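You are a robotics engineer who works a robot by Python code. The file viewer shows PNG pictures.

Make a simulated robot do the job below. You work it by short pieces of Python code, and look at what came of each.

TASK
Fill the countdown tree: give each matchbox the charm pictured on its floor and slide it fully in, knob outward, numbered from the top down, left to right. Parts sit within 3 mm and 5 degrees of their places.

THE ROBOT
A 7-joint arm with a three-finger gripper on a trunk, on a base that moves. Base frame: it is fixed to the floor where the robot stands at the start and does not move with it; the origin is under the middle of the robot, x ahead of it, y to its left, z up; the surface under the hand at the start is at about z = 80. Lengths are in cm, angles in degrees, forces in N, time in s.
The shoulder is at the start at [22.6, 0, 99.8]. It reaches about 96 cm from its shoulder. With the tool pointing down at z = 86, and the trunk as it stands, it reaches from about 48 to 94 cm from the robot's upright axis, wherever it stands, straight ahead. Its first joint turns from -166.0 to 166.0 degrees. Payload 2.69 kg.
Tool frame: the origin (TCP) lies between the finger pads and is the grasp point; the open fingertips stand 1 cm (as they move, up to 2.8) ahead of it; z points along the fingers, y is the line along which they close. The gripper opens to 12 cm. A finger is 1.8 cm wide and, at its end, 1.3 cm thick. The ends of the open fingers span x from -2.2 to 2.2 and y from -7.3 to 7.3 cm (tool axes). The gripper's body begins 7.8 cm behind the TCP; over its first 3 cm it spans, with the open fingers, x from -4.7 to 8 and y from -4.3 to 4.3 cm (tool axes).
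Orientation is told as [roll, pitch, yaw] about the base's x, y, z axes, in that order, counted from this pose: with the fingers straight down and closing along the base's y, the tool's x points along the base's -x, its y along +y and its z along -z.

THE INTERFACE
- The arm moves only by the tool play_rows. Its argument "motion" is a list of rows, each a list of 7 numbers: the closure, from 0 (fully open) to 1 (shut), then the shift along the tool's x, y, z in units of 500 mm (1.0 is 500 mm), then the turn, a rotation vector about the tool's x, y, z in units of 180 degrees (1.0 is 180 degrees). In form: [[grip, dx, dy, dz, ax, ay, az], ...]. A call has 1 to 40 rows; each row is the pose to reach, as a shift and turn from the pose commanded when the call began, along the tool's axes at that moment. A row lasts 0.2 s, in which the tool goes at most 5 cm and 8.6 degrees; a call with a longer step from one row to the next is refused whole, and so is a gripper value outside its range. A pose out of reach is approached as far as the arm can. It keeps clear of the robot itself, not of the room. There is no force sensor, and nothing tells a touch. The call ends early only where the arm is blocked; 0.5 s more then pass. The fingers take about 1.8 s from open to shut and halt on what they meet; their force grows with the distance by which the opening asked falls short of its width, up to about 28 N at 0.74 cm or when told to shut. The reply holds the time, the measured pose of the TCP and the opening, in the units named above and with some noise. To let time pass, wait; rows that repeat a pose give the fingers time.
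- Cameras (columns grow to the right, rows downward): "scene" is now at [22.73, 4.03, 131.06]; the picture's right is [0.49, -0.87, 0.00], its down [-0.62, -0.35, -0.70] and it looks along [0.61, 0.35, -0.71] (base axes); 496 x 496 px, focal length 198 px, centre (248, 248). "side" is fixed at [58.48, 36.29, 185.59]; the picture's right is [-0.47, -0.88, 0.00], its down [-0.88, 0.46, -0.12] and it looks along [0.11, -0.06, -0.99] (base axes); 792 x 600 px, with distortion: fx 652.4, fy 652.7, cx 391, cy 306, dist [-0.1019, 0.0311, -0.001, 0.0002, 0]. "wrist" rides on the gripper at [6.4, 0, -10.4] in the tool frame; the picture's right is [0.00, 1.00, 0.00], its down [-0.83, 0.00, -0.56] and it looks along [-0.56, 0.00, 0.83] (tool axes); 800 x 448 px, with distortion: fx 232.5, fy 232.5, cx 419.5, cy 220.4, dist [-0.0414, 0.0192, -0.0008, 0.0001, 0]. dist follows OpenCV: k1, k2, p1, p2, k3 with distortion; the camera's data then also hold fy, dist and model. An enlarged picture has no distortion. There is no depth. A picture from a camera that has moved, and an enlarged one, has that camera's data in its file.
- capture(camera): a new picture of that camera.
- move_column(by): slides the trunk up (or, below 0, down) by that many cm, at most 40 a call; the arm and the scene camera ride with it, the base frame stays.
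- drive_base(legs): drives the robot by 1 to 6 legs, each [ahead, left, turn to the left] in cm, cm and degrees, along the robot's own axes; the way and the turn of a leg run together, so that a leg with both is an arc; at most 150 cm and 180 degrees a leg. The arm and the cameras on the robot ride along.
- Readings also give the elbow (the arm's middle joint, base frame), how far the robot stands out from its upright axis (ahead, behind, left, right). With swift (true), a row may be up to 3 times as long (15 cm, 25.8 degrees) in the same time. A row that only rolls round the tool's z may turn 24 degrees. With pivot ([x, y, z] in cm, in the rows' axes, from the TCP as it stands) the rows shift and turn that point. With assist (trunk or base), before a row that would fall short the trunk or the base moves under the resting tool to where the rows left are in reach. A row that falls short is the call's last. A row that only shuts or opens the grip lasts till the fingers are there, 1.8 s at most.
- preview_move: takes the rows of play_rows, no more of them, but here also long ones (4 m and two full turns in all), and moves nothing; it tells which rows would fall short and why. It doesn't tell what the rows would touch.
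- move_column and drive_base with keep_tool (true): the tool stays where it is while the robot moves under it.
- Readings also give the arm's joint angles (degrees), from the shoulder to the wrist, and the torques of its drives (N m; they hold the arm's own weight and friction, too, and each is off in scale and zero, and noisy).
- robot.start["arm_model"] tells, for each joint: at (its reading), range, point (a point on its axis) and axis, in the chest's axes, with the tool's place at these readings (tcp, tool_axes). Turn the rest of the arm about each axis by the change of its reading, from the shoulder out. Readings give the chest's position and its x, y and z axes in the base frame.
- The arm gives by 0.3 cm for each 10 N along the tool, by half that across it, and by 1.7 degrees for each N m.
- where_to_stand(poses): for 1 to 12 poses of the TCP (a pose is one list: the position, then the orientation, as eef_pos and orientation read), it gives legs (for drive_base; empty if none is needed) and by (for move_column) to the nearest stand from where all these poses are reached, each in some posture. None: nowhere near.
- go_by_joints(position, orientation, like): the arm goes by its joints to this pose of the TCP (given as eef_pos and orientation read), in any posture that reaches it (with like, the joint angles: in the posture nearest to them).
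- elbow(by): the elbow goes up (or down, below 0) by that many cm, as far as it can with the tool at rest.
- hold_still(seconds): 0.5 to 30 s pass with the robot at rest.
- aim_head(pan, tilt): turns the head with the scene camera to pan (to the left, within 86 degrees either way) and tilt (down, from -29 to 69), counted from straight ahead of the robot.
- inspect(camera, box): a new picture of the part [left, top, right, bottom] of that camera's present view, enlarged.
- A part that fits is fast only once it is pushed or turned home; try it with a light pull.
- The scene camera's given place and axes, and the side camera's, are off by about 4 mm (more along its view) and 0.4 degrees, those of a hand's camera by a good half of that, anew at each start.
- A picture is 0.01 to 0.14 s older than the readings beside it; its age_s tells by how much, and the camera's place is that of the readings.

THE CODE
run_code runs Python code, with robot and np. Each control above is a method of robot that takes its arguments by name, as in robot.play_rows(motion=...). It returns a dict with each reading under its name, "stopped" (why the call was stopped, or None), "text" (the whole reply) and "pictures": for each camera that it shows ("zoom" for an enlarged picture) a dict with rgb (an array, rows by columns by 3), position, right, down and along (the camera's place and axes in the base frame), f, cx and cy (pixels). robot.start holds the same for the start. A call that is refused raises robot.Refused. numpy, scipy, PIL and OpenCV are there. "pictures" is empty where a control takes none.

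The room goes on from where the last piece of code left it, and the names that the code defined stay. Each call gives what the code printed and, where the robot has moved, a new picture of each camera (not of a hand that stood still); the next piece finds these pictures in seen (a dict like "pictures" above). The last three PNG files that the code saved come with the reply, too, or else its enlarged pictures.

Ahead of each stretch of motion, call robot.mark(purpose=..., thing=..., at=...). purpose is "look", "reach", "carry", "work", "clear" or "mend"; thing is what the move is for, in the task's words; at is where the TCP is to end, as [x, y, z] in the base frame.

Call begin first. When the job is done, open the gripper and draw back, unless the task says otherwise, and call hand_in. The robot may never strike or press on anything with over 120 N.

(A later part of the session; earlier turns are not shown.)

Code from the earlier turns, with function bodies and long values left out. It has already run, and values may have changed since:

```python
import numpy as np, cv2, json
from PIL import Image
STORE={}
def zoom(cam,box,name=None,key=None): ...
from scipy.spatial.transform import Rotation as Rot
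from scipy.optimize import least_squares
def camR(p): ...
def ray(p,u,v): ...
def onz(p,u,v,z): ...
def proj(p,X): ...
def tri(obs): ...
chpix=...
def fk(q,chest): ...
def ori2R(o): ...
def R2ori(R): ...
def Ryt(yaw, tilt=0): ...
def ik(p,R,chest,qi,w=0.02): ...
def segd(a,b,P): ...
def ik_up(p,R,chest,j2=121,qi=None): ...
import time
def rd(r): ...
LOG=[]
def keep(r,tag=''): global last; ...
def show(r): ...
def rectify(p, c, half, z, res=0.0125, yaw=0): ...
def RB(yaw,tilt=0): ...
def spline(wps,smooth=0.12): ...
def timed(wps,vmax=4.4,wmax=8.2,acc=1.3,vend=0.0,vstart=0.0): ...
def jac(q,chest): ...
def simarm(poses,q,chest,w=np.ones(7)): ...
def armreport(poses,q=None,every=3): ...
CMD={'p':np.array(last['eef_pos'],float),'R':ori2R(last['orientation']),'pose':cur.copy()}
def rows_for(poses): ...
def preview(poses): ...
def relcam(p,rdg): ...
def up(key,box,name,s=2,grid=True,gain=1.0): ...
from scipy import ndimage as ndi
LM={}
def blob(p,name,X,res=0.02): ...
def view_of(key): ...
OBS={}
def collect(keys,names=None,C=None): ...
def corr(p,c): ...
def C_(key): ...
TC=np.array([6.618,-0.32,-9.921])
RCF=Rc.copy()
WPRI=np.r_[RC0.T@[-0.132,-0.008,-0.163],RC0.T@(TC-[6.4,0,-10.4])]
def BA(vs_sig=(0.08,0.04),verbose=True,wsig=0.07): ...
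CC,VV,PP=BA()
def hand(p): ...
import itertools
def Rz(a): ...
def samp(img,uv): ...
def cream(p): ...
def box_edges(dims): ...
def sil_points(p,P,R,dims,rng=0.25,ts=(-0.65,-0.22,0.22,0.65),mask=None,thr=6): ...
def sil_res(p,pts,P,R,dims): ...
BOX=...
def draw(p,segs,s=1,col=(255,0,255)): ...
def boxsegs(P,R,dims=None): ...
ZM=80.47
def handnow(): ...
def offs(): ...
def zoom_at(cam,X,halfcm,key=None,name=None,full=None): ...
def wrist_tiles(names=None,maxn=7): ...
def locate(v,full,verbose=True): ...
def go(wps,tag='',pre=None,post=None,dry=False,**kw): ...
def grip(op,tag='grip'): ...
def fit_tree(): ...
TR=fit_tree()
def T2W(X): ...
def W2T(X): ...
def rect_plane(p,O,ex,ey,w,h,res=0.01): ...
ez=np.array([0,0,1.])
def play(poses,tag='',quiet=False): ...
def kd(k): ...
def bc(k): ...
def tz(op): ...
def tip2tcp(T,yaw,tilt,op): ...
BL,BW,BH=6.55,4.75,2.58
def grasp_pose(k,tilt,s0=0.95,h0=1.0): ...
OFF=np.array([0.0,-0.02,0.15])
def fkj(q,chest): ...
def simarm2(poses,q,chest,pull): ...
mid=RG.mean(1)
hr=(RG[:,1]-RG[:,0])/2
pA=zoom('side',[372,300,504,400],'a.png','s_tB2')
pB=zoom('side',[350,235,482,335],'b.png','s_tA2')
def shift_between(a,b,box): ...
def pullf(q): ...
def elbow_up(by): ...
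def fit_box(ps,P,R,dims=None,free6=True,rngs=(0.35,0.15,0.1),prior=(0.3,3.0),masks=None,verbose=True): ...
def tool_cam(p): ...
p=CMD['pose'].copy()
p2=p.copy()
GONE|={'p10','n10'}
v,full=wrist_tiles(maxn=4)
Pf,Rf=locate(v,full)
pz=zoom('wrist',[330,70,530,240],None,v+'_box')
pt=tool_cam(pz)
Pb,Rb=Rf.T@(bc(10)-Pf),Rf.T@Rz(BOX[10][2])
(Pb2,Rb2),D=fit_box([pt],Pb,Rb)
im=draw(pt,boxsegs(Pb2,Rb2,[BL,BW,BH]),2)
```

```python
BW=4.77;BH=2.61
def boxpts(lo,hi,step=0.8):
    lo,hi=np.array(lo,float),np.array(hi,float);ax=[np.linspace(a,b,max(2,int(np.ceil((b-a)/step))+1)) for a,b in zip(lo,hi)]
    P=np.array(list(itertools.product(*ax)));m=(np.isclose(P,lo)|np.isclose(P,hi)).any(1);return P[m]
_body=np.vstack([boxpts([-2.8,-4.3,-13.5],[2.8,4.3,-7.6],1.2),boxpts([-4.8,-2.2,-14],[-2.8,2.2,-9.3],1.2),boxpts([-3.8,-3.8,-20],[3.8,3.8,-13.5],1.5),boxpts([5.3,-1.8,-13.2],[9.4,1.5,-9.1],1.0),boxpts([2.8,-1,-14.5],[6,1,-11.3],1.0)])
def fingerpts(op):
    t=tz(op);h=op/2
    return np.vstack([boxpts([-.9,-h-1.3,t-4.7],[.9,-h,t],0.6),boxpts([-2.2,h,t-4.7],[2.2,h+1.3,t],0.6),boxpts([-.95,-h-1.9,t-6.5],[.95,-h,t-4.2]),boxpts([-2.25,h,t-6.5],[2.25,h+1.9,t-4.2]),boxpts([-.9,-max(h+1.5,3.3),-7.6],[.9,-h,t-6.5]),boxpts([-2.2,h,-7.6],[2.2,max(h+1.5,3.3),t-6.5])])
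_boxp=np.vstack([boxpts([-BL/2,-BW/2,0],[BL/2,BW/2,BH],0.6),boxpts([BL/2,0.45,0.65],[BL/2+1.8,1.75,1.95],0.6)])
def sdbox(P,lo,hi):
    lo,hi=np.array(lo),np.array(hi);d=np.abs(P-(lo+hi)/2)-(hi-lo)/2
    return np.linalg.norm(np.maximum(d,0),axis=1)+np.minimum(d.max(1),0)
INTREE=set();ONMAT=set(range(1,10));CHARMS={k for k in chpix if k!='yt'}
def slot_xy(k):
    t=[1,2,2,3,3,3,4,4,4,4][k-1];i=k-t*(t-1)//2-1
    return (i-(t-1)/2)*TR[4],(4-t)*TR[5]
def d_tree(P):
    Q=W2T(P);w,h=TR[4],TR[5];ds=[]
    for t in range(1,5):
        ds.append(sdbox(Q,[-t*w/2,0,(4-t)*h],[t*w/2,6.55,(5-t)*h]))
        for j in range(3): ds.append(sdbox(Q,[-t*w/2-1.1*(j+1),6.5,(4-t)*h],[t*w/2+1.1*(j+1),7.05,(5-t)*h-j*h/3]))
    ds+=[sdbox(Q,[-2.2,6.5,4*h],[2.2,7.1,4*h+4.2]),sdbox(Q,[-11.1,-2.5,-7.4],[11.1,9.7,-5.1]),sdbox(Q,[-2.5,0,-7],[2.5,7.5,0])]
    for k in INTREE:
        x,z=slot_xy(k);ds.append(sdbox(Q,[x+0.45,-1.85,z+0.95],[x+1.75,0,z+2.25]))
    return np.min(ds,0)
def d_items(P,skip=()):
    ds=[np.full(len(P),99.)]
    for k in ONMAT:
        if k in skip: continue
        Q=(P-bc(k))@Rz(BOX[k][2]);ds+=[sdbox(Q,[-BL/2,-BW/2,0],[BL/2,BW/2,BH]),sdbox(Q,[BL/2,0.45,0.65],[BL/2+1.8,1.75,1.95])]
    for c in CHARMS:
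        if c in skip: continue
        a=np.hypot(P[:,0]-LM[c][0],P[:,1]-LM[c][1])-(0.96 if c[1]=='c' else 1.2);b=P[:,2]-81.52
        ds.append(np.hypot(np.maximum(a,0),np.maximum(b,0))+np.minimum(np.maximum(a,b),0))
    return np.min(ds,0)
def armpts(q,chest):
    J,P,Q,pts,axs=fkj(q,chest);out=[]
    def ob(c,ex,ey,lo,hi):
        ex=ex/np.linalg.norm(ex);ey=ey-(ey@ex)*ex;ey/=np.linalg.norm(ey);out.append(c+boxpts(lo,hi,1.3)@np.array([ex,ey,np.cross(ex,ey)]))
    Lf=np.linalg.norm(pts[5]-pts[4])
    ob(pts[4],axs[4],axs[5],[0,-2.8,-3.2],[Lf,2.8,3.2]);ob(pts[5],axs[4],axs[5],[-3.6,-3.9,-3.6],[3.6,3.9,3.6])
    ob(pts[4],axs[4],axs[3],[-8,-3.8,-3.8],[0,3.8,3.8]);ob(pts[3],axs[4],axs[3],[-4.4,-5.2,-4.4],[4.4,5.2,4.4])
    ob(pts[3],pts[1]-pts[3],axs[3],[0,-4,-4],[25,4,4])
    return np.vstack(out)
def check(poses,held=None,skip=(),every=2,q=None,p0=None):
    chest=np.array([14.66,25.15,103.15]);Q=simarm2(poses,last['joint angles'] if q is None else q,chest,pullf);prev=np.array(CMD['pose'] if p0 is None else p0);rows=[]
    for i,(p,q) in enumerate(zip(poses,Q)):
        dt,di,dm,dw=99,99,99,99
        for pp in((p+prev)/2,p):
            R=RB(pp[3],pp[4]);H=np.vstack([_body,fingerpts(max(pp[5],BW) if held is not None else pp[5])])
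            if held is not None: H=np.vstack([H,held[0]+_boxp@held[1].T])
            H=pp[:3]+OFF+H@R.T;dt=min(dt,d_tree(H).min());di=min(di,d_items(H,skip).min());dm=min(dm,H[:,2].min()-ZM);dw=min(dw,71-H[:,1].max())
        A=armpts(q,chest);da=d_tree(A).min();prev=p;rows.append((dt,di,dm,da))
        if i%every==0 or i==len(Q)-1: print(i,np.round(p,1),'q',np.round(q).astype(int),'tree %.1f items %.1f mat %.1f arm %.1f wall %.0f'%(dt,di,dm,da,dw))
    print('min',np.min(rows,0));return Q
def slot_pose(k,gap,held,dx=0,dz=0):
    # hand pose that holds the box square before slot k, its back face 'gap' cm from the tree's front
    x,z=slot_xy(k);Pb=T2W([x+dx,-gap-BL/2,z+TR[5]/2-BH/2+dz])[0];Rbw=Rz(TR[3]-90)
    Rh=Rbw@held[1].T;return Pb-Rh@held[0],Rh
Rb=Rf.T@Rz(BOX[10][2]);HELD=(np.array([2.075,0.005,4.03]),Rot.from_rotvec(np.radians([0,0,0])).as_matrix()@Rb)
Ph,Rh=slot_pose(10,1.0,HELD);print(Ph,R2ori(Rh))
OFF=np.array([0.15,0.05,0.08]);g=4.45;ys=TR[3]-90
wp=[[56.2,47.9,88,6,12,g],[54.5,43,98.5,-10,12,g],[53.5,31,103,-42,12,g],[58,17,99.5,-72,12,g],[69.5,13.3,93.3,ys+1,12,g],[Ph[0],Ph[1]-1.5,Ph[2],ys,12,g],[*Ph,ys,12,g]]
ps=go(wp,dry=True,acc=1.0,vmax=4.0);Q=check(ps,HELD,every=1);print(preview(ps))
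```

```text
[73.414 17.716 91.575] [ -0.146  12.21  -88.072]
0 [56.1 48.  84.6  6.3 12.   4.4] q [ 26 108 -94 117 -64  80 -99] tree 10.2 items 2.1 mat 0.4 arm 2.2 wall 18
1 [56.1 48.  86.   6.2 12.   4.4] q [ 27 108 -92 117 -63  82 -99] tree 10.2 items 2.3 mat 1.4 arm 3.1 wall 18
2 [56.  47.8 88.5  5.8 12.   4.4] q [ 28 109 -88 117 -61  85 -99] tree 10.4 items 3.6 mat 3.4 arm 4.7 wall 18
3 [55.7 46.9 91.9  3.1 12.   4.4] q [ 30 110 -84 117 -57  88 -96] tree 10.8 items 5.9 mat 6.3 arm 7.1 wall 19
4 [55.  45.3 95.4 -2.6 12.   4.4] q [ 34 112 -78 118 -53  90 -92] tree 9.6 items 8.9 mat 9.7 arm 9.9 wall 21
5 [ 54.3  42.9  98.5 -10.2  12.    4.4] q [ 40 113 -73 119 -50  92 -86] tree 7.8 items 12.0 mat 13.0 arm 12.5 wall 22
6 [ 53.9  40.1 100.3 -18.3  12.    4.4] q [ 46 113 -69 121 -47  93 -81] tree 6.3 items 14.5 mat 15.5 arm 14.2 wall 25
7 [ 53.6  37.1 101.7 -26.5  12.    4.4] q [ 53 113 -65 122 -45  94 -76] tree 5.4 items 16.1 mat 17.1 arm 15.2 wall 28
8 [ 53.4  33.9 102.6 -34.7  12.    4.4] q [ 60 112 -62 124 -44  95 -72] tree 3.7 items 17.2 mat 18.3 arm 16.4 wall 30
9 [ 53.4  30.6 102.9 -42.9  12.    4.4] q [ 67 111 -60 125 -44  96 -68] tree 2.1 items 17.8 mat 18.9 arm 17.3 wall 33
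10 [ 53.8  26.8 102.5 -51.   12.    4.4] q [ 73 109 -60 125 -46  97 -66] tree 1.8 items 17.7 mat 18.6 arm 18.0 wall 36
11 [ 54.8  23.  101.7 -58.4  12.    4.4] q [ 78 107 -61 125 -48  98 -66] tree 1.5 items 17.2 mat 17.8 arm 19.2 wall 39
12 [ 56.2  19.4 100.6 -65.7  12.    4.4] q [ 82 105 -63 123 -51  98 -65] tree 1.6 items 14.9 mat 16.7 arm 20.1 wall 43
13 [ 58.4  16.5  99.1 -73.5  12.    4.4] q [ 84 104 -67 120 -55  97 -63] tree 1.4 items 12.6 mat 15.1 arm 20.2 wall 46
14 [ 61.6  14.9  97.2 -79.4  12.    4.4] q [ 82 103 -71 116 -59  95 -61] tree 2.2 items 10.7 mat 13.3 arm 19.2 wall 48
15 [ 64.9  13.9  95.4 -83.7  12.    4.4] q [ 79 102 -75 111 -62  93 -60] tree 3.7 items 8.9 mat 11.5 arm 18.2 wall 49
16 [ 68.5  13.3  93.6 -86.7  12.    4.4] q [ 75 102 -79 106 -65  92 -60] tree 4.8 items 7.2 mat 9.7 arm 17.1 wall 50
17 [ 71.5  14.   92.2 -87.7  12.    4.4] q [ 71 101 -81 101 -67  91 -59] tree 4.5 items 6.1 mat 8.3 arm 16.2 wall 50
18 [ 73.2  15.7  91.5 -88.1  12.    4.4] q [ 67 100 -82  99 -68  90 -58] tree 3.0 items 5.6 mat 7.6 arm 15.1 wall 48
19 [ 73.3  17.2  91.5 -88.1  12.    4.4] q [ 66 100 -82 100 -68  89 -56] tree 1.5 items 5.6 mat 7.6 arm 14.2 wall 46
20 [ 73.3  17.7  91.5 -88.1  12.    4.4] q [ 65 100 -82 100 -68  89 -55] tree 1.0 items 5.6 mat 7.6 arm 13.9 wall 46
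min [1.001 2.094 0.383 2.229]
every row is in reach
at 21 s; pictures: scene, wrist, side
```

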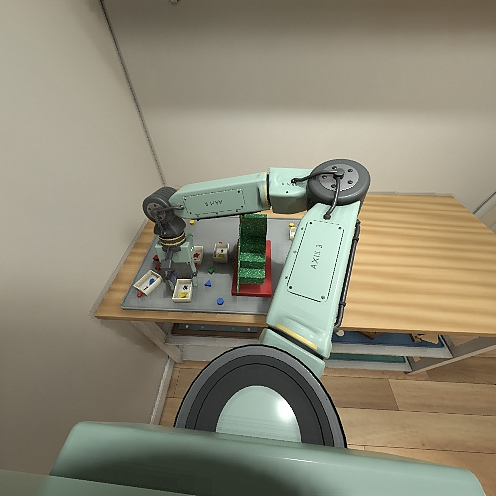

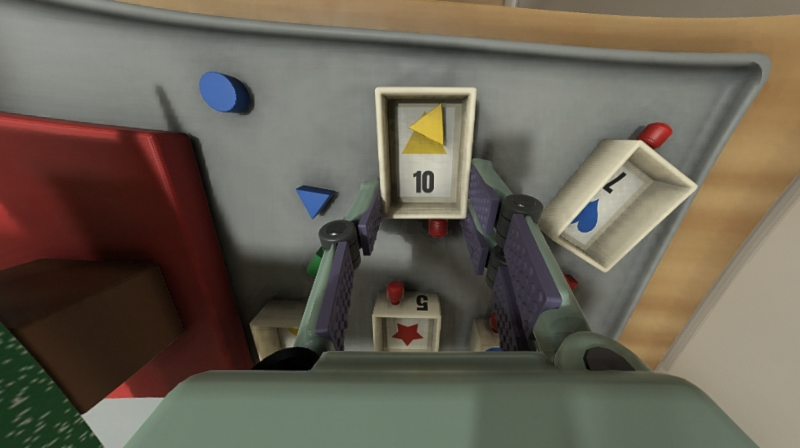

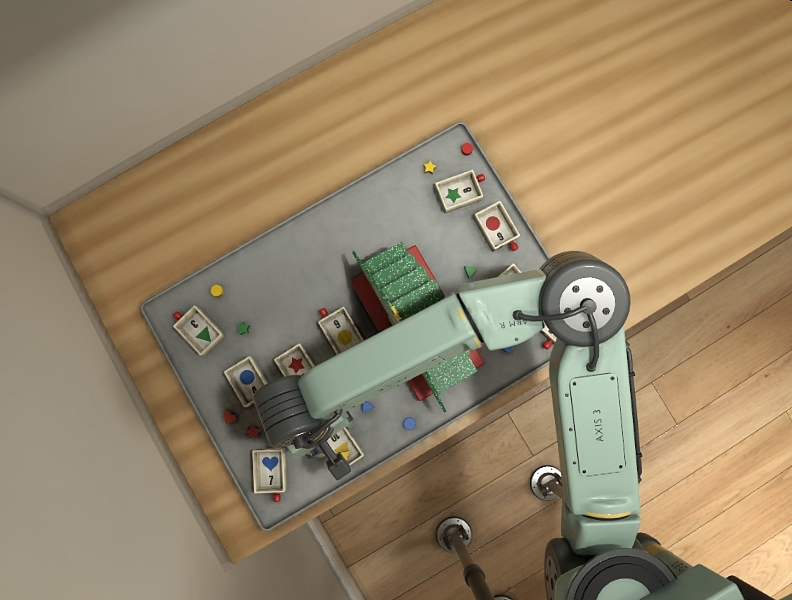

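```python
wp=[[56.2,47.9,88,6,12,g],[54.5,43,99.5,-10,12,g],[52.8,31,104.5,-42,12,g],[57.5,15.3,100.5,-72,12,g],[69.5,13.0,93.3,ys+1,12,g],[Ph[0],Ph[1]-1.5,Ph[2],ys,12,g],[*Ph,ys,12,g]]
ps=go(wp,dry=True,acc=1.0,vmax=4.0);Q=check(ps,HELD,every=3)
robot.mark(purpose='carry',thing='matchbox 10 to its slot',at=[float(x) for x in Ph])
r=play(ps,'carry box10')
v,full=wrist_tiles(maxn=4);Pf,Rf=locate(v,full)
pz=zoom('wrist',[350,50,500,135],'a.png',v+'_gap');pz=zoom('wrist',[330,70,530,240],'b.png',v+'_box')
zoom_at('scene',[[73.2,22,90]],3.0,name='c.png',key='h9_gap');
```

```text
0 [56.1 48.  84.5  6.3 12.   4.4] q [ 26 108 -94 117 -64  80 -99] tree 10.2 items 2.1 mat 0.4 arm 2.2 wall 18
3 [55.8 47.1 91.8  3.5 12.   4.4] q [ 30 110 -84 117 -58  88 -97] tree 10.9 items 5.9 mat 6.2 arm 7.0 wall 19
6 [ 53.9  40.9 101.1 -16.2  12.    4.4] q [ 45 114 -68 119 -47  94 -82] tree 7.1 items 15.0 mat 16.0 arm 14.9 wall 24
9 [ 52.7  31.6 104.4 -40.5  12.    4.4] q [ 65 112 -58 124 -42  97 -68] tree 4.1 items 19.2 mat 20.2 arm 18.7 wall 32
12 [ 54.6  20.2 102.6 -61.   12.    4.4] q [ 81 105 -59 123 -48 101 -66] tree 3.2 items 17.3 mat 18.7 arm 21.6 wall 42
15 [ 61.9  13.8  97.4 -80.4  12.    4.4] q [ 82 102 -71 115 -60  96 -62] tree 3.7 items 10.9 mat 13.5 arm 20.0 wall 49
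18 [ 71.7  13.9  92.2 -87.8  12.    4.4] q [ 70 100 -81 101 -68  91 -59] tree 4.6 items 6.0 mat 8.2 arm 16.3 wall 50
21 [ 73.3  17.7  91.5 -88.1  12.    4.4] q [ 65 100 -81 100 -69  90 -55] tree 1.0 items 5.6 mat 7.6 arm 13.9 wall 46
min [1.001 2.094 0.379 2.224]
{'stopped': None, 'clock': 25.6, 'eef_pos': [73.57, 17.79, 91.65], 'orientation': [0.0, 11.9, -87.8], 'opening': 4.8, 'joint angles': [64.9, 101.6, -82.7, 99.5, -67.5, 88.4, -55.9], 'elbow': [42.49, -5.29, 110.8], 'chest position': [14.7, 25.13, 103.2]}
carry box10 rows 22 err [0.306 0.124 0.155] [-0.1   -0.004  0.303] open 4.8
w9 ['n1', 'n9'] rms 0.32 
  hand [73.606 17.873 91.78 ] [ -0.025  12.194 -87.865] vs given [ 0.063 -0.012  0.036] vs cmd [0.342 0.206 0.285] [0.193 0.032 0.244]
at 26 s; pictures: scene, wrist, side, a.png, b.png, c.png
```

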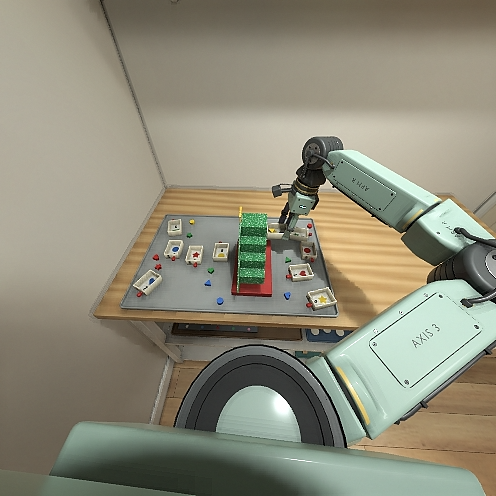

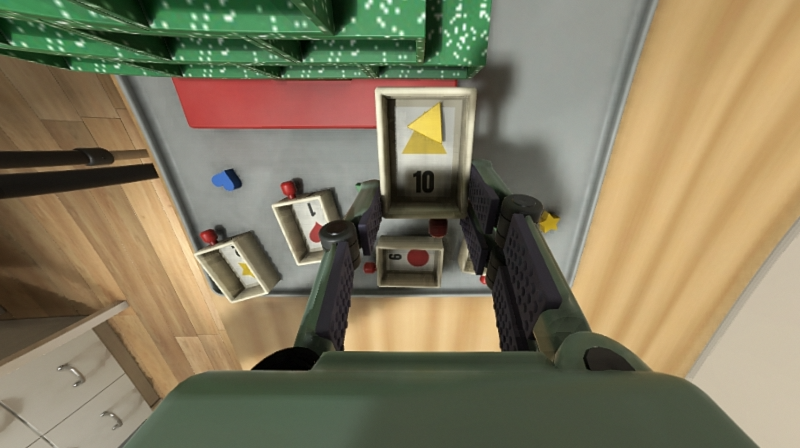

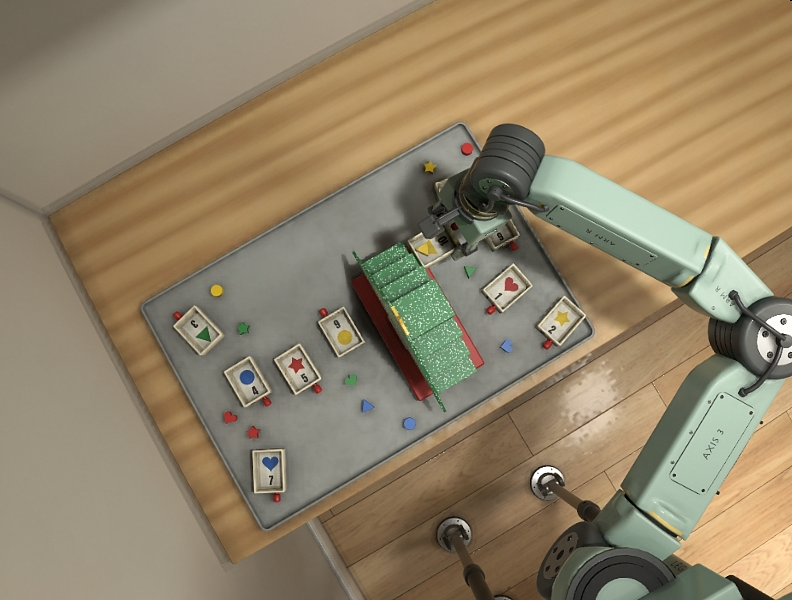

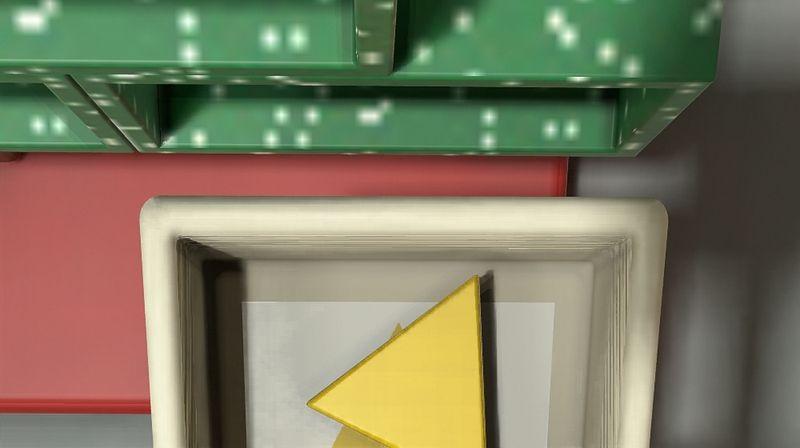

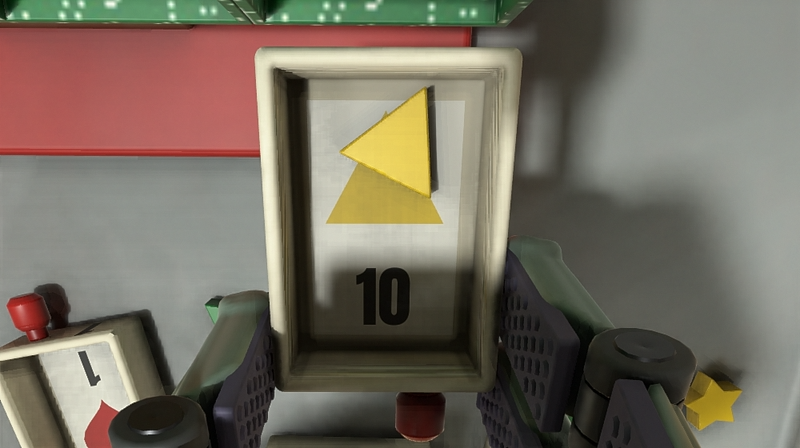

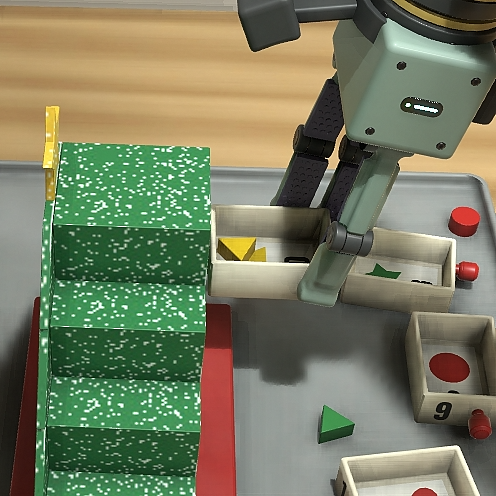

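```python
WALL=0.28
def tree_segs():
    w,h=TR[4],TR[5];S=[]
    for k in range(1,11):
        x,z=slot_xy(k)
        for m in(0,WALL):
            c=[[x-w/2+m,0,z+m],[x+w/2-m,0,z+m],[x+w/2-m,0,z+h-m],[x-w/2+m,0,z+h-m]];c=T2W(c)
            S+=[(c[i],c[(i+1)%4]) for i in range(4)]
    for t in range(1,5):
        for sx in(-1,1):
            for zz in((4-t)*h,(5-t)*h): c=T2W([[sx*t*w/2,0,zz],[sx*t*w/2,2.0,zz]]);S.append((c[0],c[1]))
    return S
def clipsegs(p,S):
    out=[]
    for a,b in S:
        if min((a-p['position'])@p['along'],(b-p['position'])@p['along'])>1.0: out.append((a,b))
    return out
for nm,b in(('A',[360,15,500,93]),('B',[230,10,370,88]),('C',[90,10,230,88])): zoom('wrist',b,None,f'{v}_T{nm}')
ims=[]
for nm in'ABC':
    p=C_(f'{v}_T{nm}');Image.fromarray(np.vstack([p['rgb'],draw(p,clipsegs(p,tree_segs()))])).save({'A':'a','B':'b','C':'c'}[nm]+'.png')
```

```text
at 26 s; pictures: a.png, b.png, c.png
```

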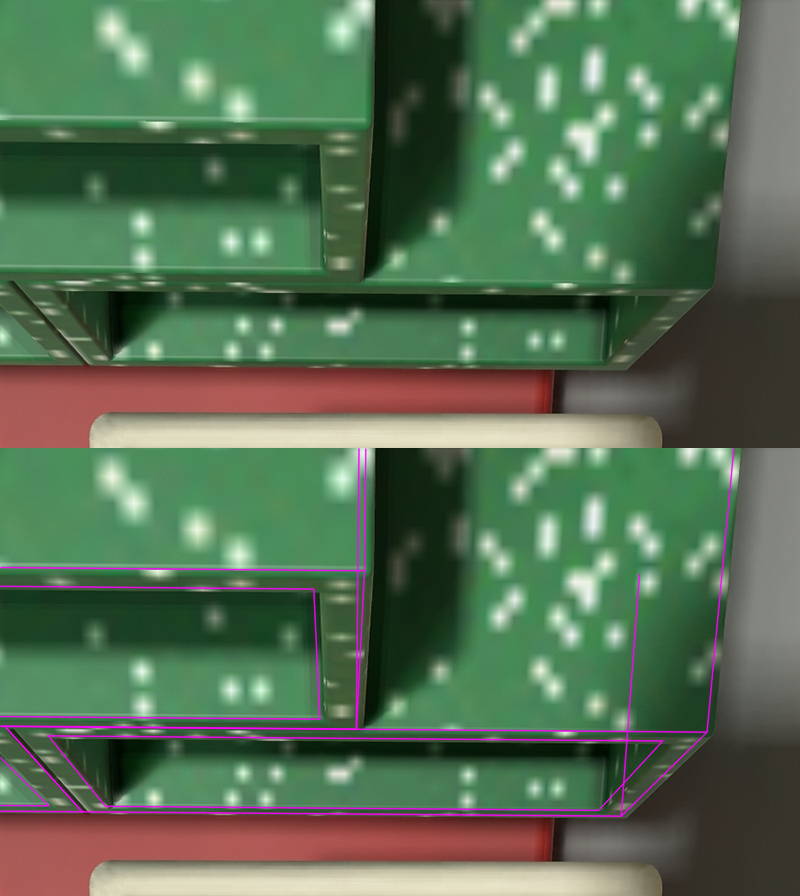

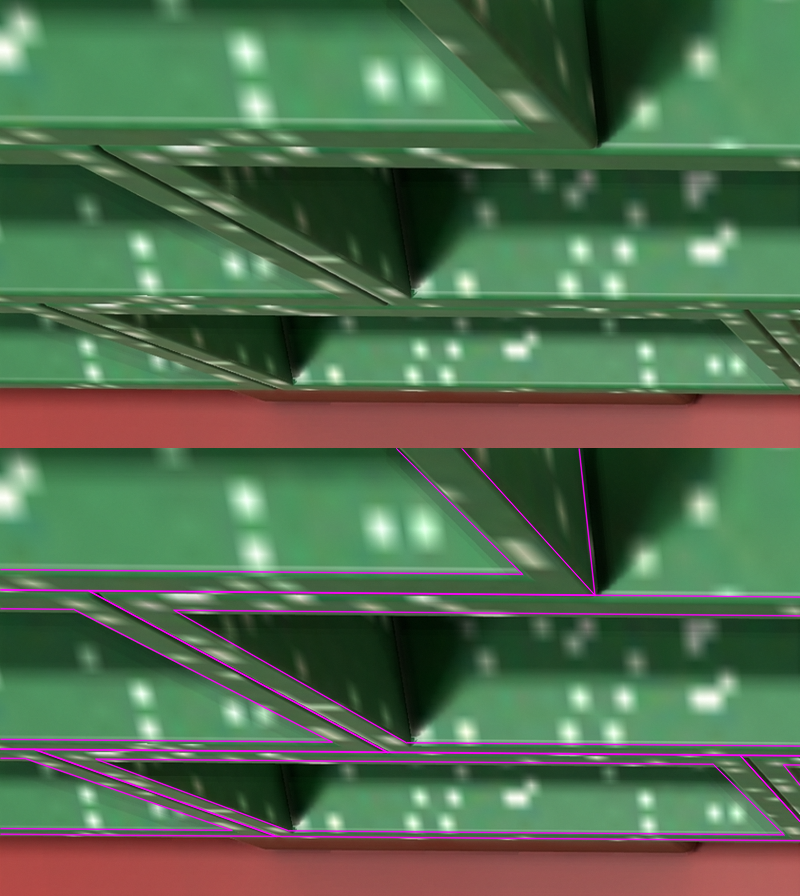

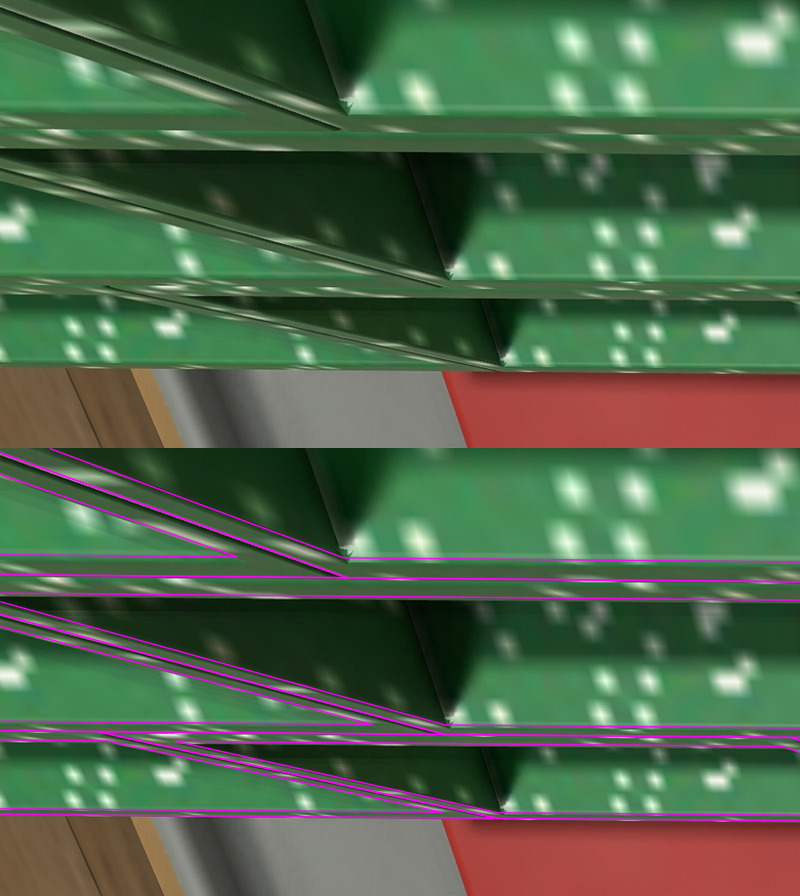

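```python
def cell_rect(p,k,zl,y0=-0.2,y1=1.6,res=0.01):
    x,z=slot_xy(k);O=T2W([x-TR[4]/2-0.2,y1,z+zl])[0]
    return rect_plane(p,O,Rz(TR[3])@[1,0,0],-(Rz(TR[3])@[0,1,0]),TR[4]+0.4,y1-y0,res)
L=[cell_rect(C_(v+'_TA'),10,WALL),cell_rect(C_(v+'_TB'),9,WALL),cell_rect(C_(v+'_TB'),6,WALL),cell_rect(C_(v+'_TC'),5,WALL),cell_rect(C_('w0_t4'),7,WALL),cell_rect(C_('w0_t3'),2,WALL)]
Rr=[cell_rect(C_(v+'_TA'),10,TR[5]),cell_rect(C_(v+'_TA'),6,TR[5]),cell_rect(C_('s_tB'),1,TR[5]),cell_rect(C_('w1_t1'),7,TR[5]),cell_rect(C_('s_tA'),10,TR[5]),cell_rect(C_('w0_t1'),1,TR[5])]
Image.fromarray(np.hstack([np.vstack(L),np.vstack(Rr)])).save('a.png')
```

```text
at 26 s; pictures: a.png
```

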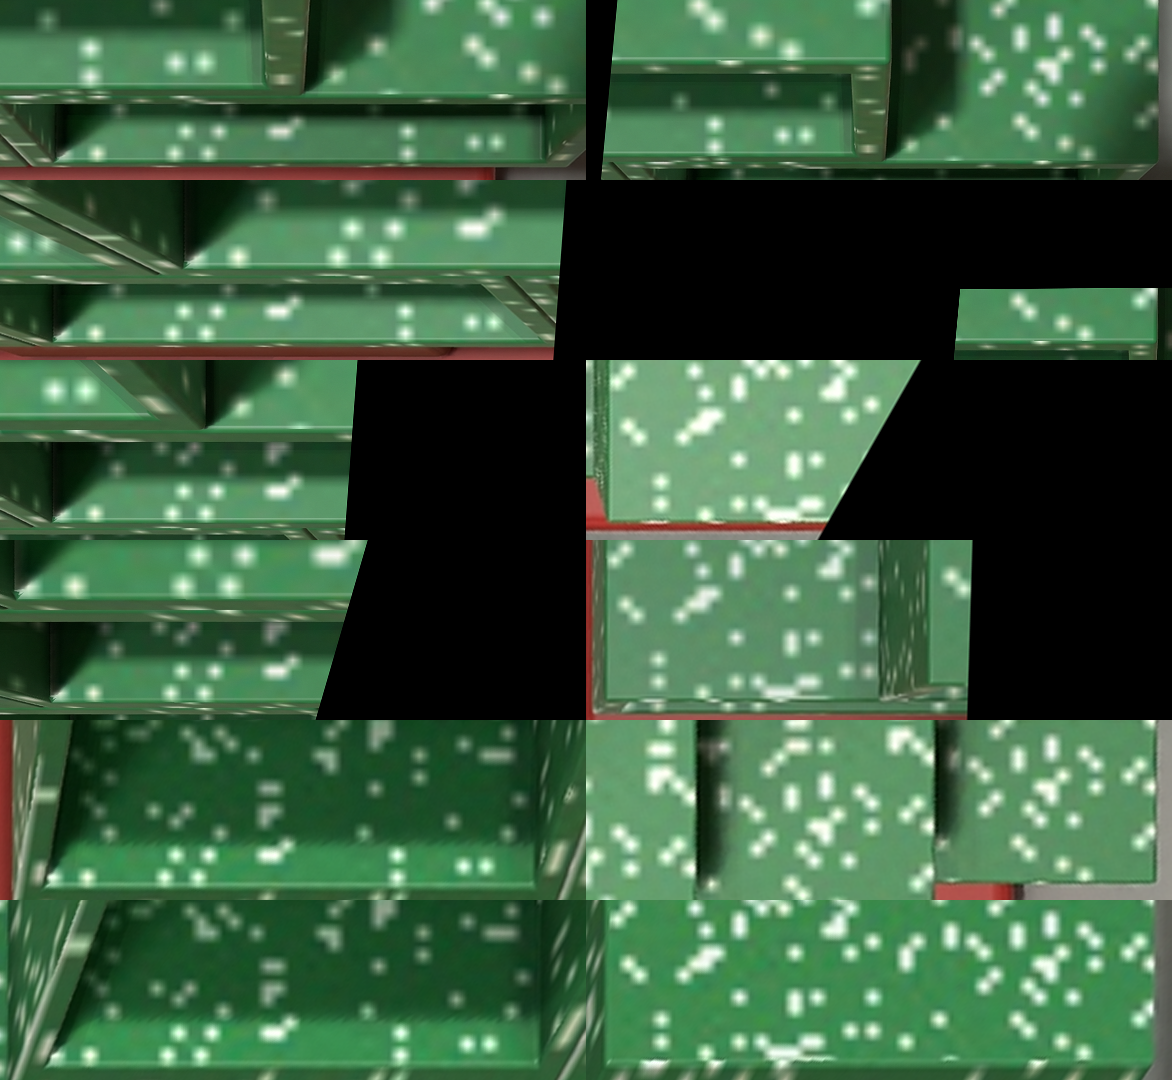

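```python
def loc(u,v): return np.array([-TR[4]/2-0.2+u*0.01,1.6-v*0.01])
DOTS={f'F{i}':loc(*p) for i,p in enumerate([(93,153),(175,153),(205,153),(183,131),(216,131),(403,131),(403,153),(471,142),(493,142),(117,109),(371,109)])}
# isolated dots of the top face, found in the side picture of tier 1
pA=C_('s_tB');im=cell_rect(C_('w0_t1'),1,TR[5],-0.2,4.2)
g_=cv2.GaussianBlur(im[...,0].astype(float),(0,0),1.5);lab,n=ndi.label(g_>135)
j=0
for i in range(1,n+1):
    m=lab==i;a=m.sum();ys_,xs_=np.nonzero(m)
    if 70<a<230 and abs(np.ptp(xs_)-np.ptp(ys_))<5 and np.ptp(xs_)<19 and 45<xs_.mean()<540 and 15<ys_.mean()<408:
        ring=ndi.binary_dilation(m,iterations=6)&(lab>0)&~m
        if not ring.any(): DOTS[f'T{j}']=np.array([-TR[4]/2-0.2+xs_.mean()*0.01,4.2-ys_.mean()*0.01]);j+=1
print(j,'top dots')
def dot_local(k,nm,D=None,TRx=None,wall=None):
    T_=TR if TRx is None else TRx;d=(DOTS if D is None else D)[nm];t=[1,2,2,3,3,3,4,4,4,4][k-1];i=k-t*(t-1)//2-1
    return np.array([(i-(t-1)/2)*T_[4]+d[0],d[1],(4-t)*T_[5]+((WALL if wall is None else wall) if nm[0]=='F' else T_[5])])
def dot_visible(k,nm,cam):
    X=dot_local(k,nm);c=W2T(cam)[0];x,z=slot_xy(k);w,h=TR[4],TR[5]
    if nm[0]=='F':
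        if k in INTREE or c[1]>-0.5 or c[2]<X[2]+3: return False
        for dy,dx in((0.1,0),(0,0.1),(0,-0.1)):
            Y=X+[dx,dy,0];s=Y[1]/(Y[1]-c[1]);E=Y+s*(c-Y)
            if not(abs(E[0]-x)<w/2-WALL and E[2]<z+h-WALL): return False
        return True
    if c[2]<X[2]+2: return False
    ss=np.linspace(0.0,1,120)[:,None]*min(1,25/np.linalg.norm(c-X))
    for dx in(-0.12,0.12):
        Y=X+[dx,0,0.03];P=Y+ss*(c-Y)
        for t in range(1,5):
            if sdbox(P,[-t*w/2,0,(4-t)*h],[t*w/2,6.55,(5-t)*h]).min()<0.005:return False
    return True
def find_dot(p,X,rad=0.09):
    uv=proj(p,X)[0];h,w=p['rgb'].shape[:2]
    if (X-p['position'])@p['along']<1.5 or not(10<uv[0]<w-10 and 10<uv[1]<h-10): return None
    res=0.0075;n=33;g=np.arange(-n,n+1)*res;U,V=np.meshgrid(g,g);P=X+np.stack([U,V,0*U],-1)
    q=proj(p,P.reshape(-1,3)).reshape(2*n+1,2*n+1,2);im=samp(p['rgb'][...,0].astype(float),q);G=samp(p['rgb'][...,1].astype(float),q)
    if np.isnan(im[13:-13,13:-13]).any(): return None
    im=np.nan_to_num(im,nan=np.nanmedian(im));sm=ndi.gaussian_filter(im,4);r0=np.hypot(U,V)
    j,i=np.unravel_index(np.where(r0<rad,sm,0).argmax(),sm.shape)
    if r0[j,i]>rad-0.01: return None
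    c=np.array([U[j,i],V[j,i]])
    for it in range(3):
        rr=np.hypot(U-c[0],V-c[1]);ring=(rr>0.1)&(rr<0.13);bg=np.percentile(im[ring],40);pk=im[rr<0.03].mean()
        if pk<bg*1.5+8 or np.nanmedian(G[ring])<1.2*np.median(im[ring]): return None
        wgt=np.clip(im-(bg+0.45*(pk-bg)),0,None)*(rr<0.1);c=np.array([(wgt*U).sum(),(wgt*V).sum()])/wgt.sum()
    a=((im>(bg+pk)/2)&(rr<0.1)).sum()*res*res
    if not 0.006<a<0.024: return None
    return proj(p,X+[c[0],c[1],0])[0]
DOBS={}
def collect_dots(keys,rad=0.09):
    for key in keys:
        p=C_(key);vw=view_of(key)
        for k in range(1,11):
            for nm in DOTS:
                X=T2W(dot_local(k,nm))[0];uv=proj(p,X)[0]
                if (X-p['position'])@p['along']<1.5 or not(10<uv[0]<p['rgb'].shape[1]-10 and 10<uv[1]<p['rgb'].shape[0]-10): continue
                if not dot_visible(k,nm,p['position']): continue
                uv=find_dot(p,X,rad)
                if uv is not None: DOBS[(vw,k,nm)]=(key,uv)
collect_dots(['s_tA','s_tB','w0_t4','w0_t3','w0_t1','w1_t1','w1_t2','w1_t3']+[f'{v}_T{n}' for n in'ABC'],0.11)
from collections import Counter
print(Counter((a,b,c[0]) for a,b,c in DOBS))
```

```text
68 top dots
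Counter({('s', 1, 'T'): 68, ('w0', 1, 'T'): 68, ('w1', 1, 'T'): 68, ('s', 2, 'T'): 34, ('s', 4, 'T'): 34, ('w0', 4, 'T'): 34, ('w0', 2, 'T'): 34, ('w1', 7, 'T'): 34, ('w1', 2, 'T'): 34, ('w1', 4, 'T'): 34, ('w0', 7, 'T'): 33, ('s', 7, 'T'): 32, ('s', 3, 'T'): 23, ('s', 6, 'T'): 22, ('s', 10, 'T'): 18, ('w0', 2, 'F'): 11, ('w9', 6, 'F'): 11, ('w0', 4, 'F'): 10, ('w0', 7, 'F'): 10, ('w9', 5, 'F'): 10, ('w9', 10, 'F'): 9, ('w9', 3, 'F'): 9, ('w9', 9, 'F'): 9, ('w0', 5, 'F'): 7, ('w9', 8, 'F'): 7, ('w0', 1, 'F'): 6, ('w9', 10, 'T'): 5, ('w9', 7, 'F'): 5, ('w0', 8, 'F'): 3, ('w9', 6, 'T'): 3, ('w0', 3, 'F'): 1, ('w9', 4, 'F'): 1})
at 26 s; pictures: none, as the robot has not moved
```

```python
TIER=np.array([0,1,2,2,3,3,3,4,4,4,4]);COL=np.array([0]+[k-TIER[k]*(TIER[k]-1)//2-1-(TIER[k]-1)/2 for k in range(1,11)])
def BA2(verbose=True):
    global CC,VV,TR,WALLF,DOTS,LM
    names=sorted({nm for v,nm in OBS});dn=sorted(DOTS);views=sorted(({v for v,nm in OBS}|{v for v,_,_ in DOBS})-{'s'})
    g1={};g2={}
    for (v,nm),(key,uv,sig) in OBS.items(): g1.setdefault(key,[]).append((names.index(nm),uv,sig))
    for (v,k,nm),(key,uv) in DOBS.items(): g2.setdefault(key,[]).append((k,dn.index(nm),uv))
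    G1=[(key,view_of(key))+tuple(np.array(a) for a in zip(*gs)) for key,gs in g1.items()]
    G2=[(key,view_of(key))+tuple(np.array(a) for a in zip(*gs)) for key,gs in g2.items()]
    flat=np.array([nm[0] in'pn' and nm[1].isdigit() for nm in names]);isF=np.array([n[0]=='F' for n in dn]);D0=np.array([DOTS[n] for n in dn])
    o1=27;o2=o1+6*len(views);o3=o2+2*len(names)
    def unpack(x):
        C=dict(s=x[0:6],h=x[6:12],w=x[12:18]);V={v:x[o1+6*i:o1+6+6*i] for i,v in enumerate(views)};V['s']=np.zeros(6)
        return C,V,np.c_[x[o2:o3].reshape(-1,2),np.where(flat,x[18],x[19])],x[20:27],x[o3:].reshape(-1,2)
    def f(x):
        C,V,P,T_,D=unpack(x);res=[];Rt=Rz(T_[3])
        for key,v,idx,uv,sig in G1:
            p=corr(STORE[key],C[v[0]]+V[v]);d=(P[idx]-p['position'])@p['along']
            res.append(((proj(p,P[idx])-uv)*(d/p['f']/sig)[:,None]).ravel())
        for key,v,k,idx,uv in G2:
            X=T_[:3]+np.c_[COL[k]*T_[4]+D[idx,0],D[idx,1],(4-TIER[k])*T_[5]+np.where(isF[idx],T_[6],T_[5])]@Rt.T
            p=corr(STORE[key],C[v[0]]+V[v]);d=(X-p['position'])@p['along']
            res.append(((proj(p,X)-uv)*(d/p['f']/0.012)[:,None]).ravel())
        pr=[C['s'][:3]/0.3,C['s'][3:]/[.3,.3,.6],C['h'][:3]/0.3,C['h'][3:]/[.3,.3,.6],C['w'][:3]/0.2,(C['w'][3:]-WPRI[3:])/0.07,(D-D0).ravel()/0.2]
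        for v in views: pr+=[V[v][:3]/0.08,V[v][3:]/0.07]
        return np.concatenate(res+pr)
    x0=np.r_[CC['s'],CC['h'],CC['w'],LM['p1'][2],LM['rc'][2],TR[:6],WALLF,np.concatenate([VV.get(v,np.zeros(6)) for v in views]),np.concatenate([LM[n][:2] for n in names]),D0.ravel()]
    s=least_squares(f,x0,loss='soft_l1',f_scale=2.0,max_nfev=12);C,V,P,T_,D=unpack(s.x)
    sd=np.sqrt(np.diag(np.linalg.inv(s.jac.T@s.jac)))
    CC=C;VV.update(V);TR=np.r_[T_[:6],TR[6]];WALLF=T_[6];DOTS=dict(zip(dn,D));LM.update(dict(zip(names,P)))
    if verbose:
        n1=2*len(OBS);n2=2*len(DOBS)
        print('rms',np.sqrt(np.mean(s.fun[:n1]**2)),np.sqrt(np.mean(s.fun[n1:n1+n2]**2))*0.012,'zfloor,zmid',s.x[18:20],sd[18:20]);print('tree',T_,sd[20:27])
        for i,k in enumerate('shw'): print(k,C[k],sd[6*i:6*i+6])
        for v in views: print(v,V[v])
WALLF=0.28;LM0={k:v_.copy() for k,v_ in LM.items()}
t0=time.time();BA2();print(time.time()-t0)
print({k:np.round(LM[k]-LM0[k],3) for k in('n1','n3','n7','rc')})
```

```text
rms 0.3750228190404419 0.004023765295826879 zfloor,zmid [80.913 81.088] [0.075 0.076]
tree [64.95  24.566 87.681  1.866  5.484  3.29   0.295] [0.043 0.043 0.073 0.066 0.006 0.004 0.006]
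s [-0.082  0.133  0.017  0.085  0.097  0.535] [0.011 0.014 0.065 0.045 0.043 0.121]
h [-0.263 -0.045 -0.126 -0.231  0.08  -0.216] [0.07  0.078 0.076 0.096 0.094 0.102]
w [ 0.071 -0.111 -0.004 -0.275 -0.422  0.293] [0.048 0.051 0.067 0.04  0.047 0.062]
h0 [-0.003 -0.02   0.011 -0.017 -0.009  0.005]
h1 [-0.01   0.013 -0.014  0.005  0.011 -0.009]
h2 [-0.004  0.004 -0.006  0.001  0.003  0.001]
w0 [ 0.033 -0.063  0.03   0.054  0.041  0.021]
w1 [ 0.077  0.081  0.001 -0.069 -0.01  -0.078]
w2 [ 0.012 -0.05   0.004 -0.034 -0.024  0.011]
w3 [-0.062  0.017 -0.021 -0.005  0.093  0.025]
w4 [ 0.012  0.027 -0.036  0.037 -0.024 -0.02 ]
w5 [-0.015 -0.009 -0.009 -0.019  0.043 -0.013]
w6 [-0.005  0.008  0.043  0.005  0.008  0.018]
w7 [ 0.005 -0.001  0.019 -0.026 -0.011 -0.018]
w8 [ 0.017  0.021  0.008  0.079 -0.072  0.063]
w9 [-0.063 -0.045 -0.04   0.029 -0.007  0.006]
30.129366397857666
{'n1': array([-0.022, -0.003,  0.023]), 'n3': array([-0.051, -0.012,  0.023]), 'n7': array([-0.041, -0.009,  0.023]), 'rc': array([-0.044,  0.013,  0.028])}
at 26 s; pictures: none, as the robot has not moved
```

```python
WALL=WALLF
ex=Rz(TR[3])@[1,0,0];ey=Rz(TR[3])@[0,1,0]
def edge_prof(p,a,b,n,half=0.45):
    ss=np.arange(-half,half+1e-6,0.005);tt=np.linspace(0,1,60);X=T2W(a)[0]+tt[None,:,None]*(T2W(b)[0]-T2W(a)[0])+ss[:,None,None]*(Rz(TR[3])@n)
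    uv=proj(p,X.reshape(-1,3)).reshape(len(ss),60,2);return ss,np.stack([np.nanmedian(samp(p['rgb'][...,c].astype(float),uv),1) for c in range(3)],1)
import matplotlib;matplotlib.use('Agg');import matplotlib.pyplot as plt
w,h=TR[4],TR[5]
E=[('w9_TA',[2*w,0.2,h],[2*w,1.8,h],[1,0,0],'right edge top t4 (w9)'),('w9_TA',[1.5*w,0.1,2*h],[1.5*w,0.6,2*h],[1,0,0],'right edge top t3 (w9)'),('w1_t1',[-2*w,0.5,h],[-2*w,5,h],[1,0,0],'left edge top t4 (w1)'),
('s_tB',[-2*w,0.5,h],[-2*w,5,h],[1,0,0],'left edge top t4 (s)'),('s_tA',[2*w,0.5,h],[2*w,5,h],[1,0,0],'right edge top t4 (s)'),('s_tA',[-w/2+.3,0,4*h],[w/2-.3,0,4*h],[0,1,0],'front edge t1 (s)'),
('w9_TA',[w+.5,0,0],[2*w-.5,0,0],[0,1,0],'bottom front edge (w9) y'),('w0_t4',[-2*w+.5,0,0],[-w-.5,0,0],[0,0,1],'bottom front edge (w0) z'),('w0_t4',[-2*w+.5,0,h],[-2*w+2.4,0,h],[0,0,1],'top front edge (w0) z'),
('w0_t4',[-w,0,0.6],[-w,0,h-.5],[1,0,0],'seam 7/8 (w0)'),('w9_TB',[0.5*w,0,h+0.4],[0.5*w,0,2*h-.5],[1,0,0],'seam 5/6 (w9)'),('w9_TA',[1.5*w,0,h+0.4],[1.5*w,0,2*h-.5],[1,0,0],'right wall of 6 (w9)')]
fig,axs=plt.subplots(4,3,figsize=(13,10))
for ax,(key,a,b,n,tt) in zip(axs.ravel(),E):
    ss,pr=edge_prof(C_(key),a,b,np.array(n,float))
    for c,col in enumerate('rgb'):ax.plot(ss,pr[:,c],col)
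    ax.set_title(tt);ax.set_xticks(np.arange(-.4,.41,.1));ax.grid()
plt.tight_layout();plt.savefig('a.png',dpi=85);plt.close()
```

```text
Traceback (most recent call last):
  File "code42", line 7, in <module>
    import matplotlib;matplotlib.use('Agg');import matplotlib.pyplot as plt
    ^^^^^^^^^^^^^^^^^
ModuleNotFoundError: No module named 'matplotlib'
at 26 s; pictures: none, as the robot has not moved
```

```python
w,h=TR[4],TR[5]
E=[('w9_TA',[2*w,0.2,h],[2*w,1.8,h],[1,0,0],'right edge top t4 (w9)'),('w9_TA',[1.5*w,0.1,2*h],[1.5*w,0.6,2*h],[1,0,0],'right edge top t3 (w9)'),('w1_t1',[-2*w,0.5,h],[-2*w,5,h],[1,0,0],'left edge top t4 (w1)'),
('s_tB',[-2*w,0.5,h],[-2*w,5,h],[1,0,0],'left edge top t4 (s)'),('s_tA',[2*w,0.5,h],[2*w,5,h],[1,0,0],'right edge top t4 (s)'),('s_tA',[-w/2+.3,0,4*h],[w/2-.3,0,4*h],[0,1,0],'front edge t1 (s)'),
('w9_TA',[w+.5,0,0],[2*w-.5,0,0],[0,1,0],'bottom front edge (w9) y'),('w0_t4',[-2*w+.5,0,0],[-w-.5,0,0],[0,0,1],'bottom front edge (w0) z'),('w0_t4',[-2*w+.5,0,h],[-2*w+2.4,0,h],[0,0,1],'top front edge (w0) z'),
('w0_t4',[-w,0,0.6],[-w,0,h-.5],[1,0,0],'seam 7/8 (w0)'),('w0_t4',[-2*w,0,0.6],[-2*w,0,h-.5],[1,0,0],'left wall 7 (w0)'),('w9_TB',[0.5*w,0,h+0.4],[0.5*w,0,2*h-.5],[1,0,0],'seam 5/6 (w9)'),('w9_TA',[1.5*w,0,h+0.4],[1.5*w,0,2*h-.5],[1,0,0],'right wall of 6 (w9)'),('w9_TA',[w,0,0.4],[w,0,h-.5],[1,0,0],'seam 9/10 (w9)'),('w9_TA',[2*w,0,0.4],[2*w,0,h-.5],[1,0,0],'right wall 10 (w9)')]
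from scipy.signal import find_peaks
for key,a,b,n,tt in E:
    ss,pr=edge_prof(C_(key),a,b,np.array(n,float));gq=np.gradient(ndi.gaussian_filter1d(np.nan_to_num(pr),1.5,axis=0),axis=0);m=np.linalg.norm(gq,axis=1)
    pk,_=find_peaks(m,height=max(1.0,0.15*m.max()));print(tt,[(round(float(ss[i]),3),round(float(gq[i,1]),1)) for i in pk])
a=rect_plane(C_('w0_t4'),T2W([-2*w-0.5,0,h+0.5])[0],ex,-ez,8,4.2)
b=rect_plane(C_('w9_TA'),T2W([w-0.5,0,h+0.5])[0],ex,-ez,8,4.2)
for im in(a,b): cv2.rectangle(im,(50,50),(int(50+w*100),int(50+h*100)),(255,0,255),1);cv2.rectangle(im,(80,80),(int(20+w*100),int(20+h*100)),(255,0,255),1)
Image.fromarray(np.vstack([a,b])).save('a.png')
```

```text
right edge top t4 (w9) [(-0.23, -0.5), (-0.205, 1.4), (-0.165, -1.9), (-0.095, 1.4), (-0.01, -3.6), (0.015, 1.0), (0.08, 1.2), (0.125, 1.2), (0.16, 1.1)]
right edge top t3 (w9) [(0.025, -15.3), (0.415, 2.3)]
left edge top t4 (w1) [(-0.285, -7.5), (-0.235, -3.3), (-0.165, 1.7), (-0.095, 6.6), (0.02, 0.1), (0.055, 5.8)]
left edge top t4 (s) [(0.03, -4.8), (0.065, 8.5)]
right edge top t4 (s) [(-0.02, -5.8), (0.02, -6.8), (0.395, 0.8), (0.435, 0.9)]
front edge t1 (s) [(-0.075, -12.4), (0.005, 8.3), (0.025, 8.0)]
bottom front edge (w9) y [(-0.435, -5.5), (-0.4, -5.8), (-0.385, -6.4), (-0.155, -1.1), (-0.11, -1.2), (-0.08, -1.3), (-0.05, -1.3), (0.01, 8.7), (0.04, 0.4), (0.08, 6.5), (0.105, -1.5), (0.43, -2.5)]
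bottom front edge (w0) z [(0.02, 6.4), (0.29, 5.2), (0.345, -3.3)]
top front edge (w0) z [(-0.27, 6.7), (0.005, 8.9), (0.035, -7.4), (0.105, 4.7), (0.175, -5.4)]
seam 7/8 (w0) [(-0.275, 1.8), (0.01, -2.0), (0.045, 10.1), (0.095, -5.1), (0.31, -8.2)]
left wall 7 (w0) [(-0.2, 8.3), (-0.13, -0.0), (-0.03, 2.5), (0.02, -4.6), (0.05, 9.1), (0.095, -4.9), (0.325, -8.3)]
seam 5/6 (w9) [(-0.225, -3.5), (-0.005, -5.0), (0.02, -4.1), (0.06, 19.2), (0.09, -5.1), (0.29, -3.8)]
right wall of 6 (w9) [(-0.295, -4.8), (-0.27, 3.2), (0.025, -13.3), (0.43, 5.5)]
seam 9/10 (w9) [(-0.235, -5.3), (-0.005, -4.6), (0.055, 19.8), (0.085, -5.0), (0.29, -3.8)]
right wall 10 (w9) [(-0.235, 1.4), (-0.03, 0.6), (0.0, -7.9)]
at 26 s; pictures: a.png
```

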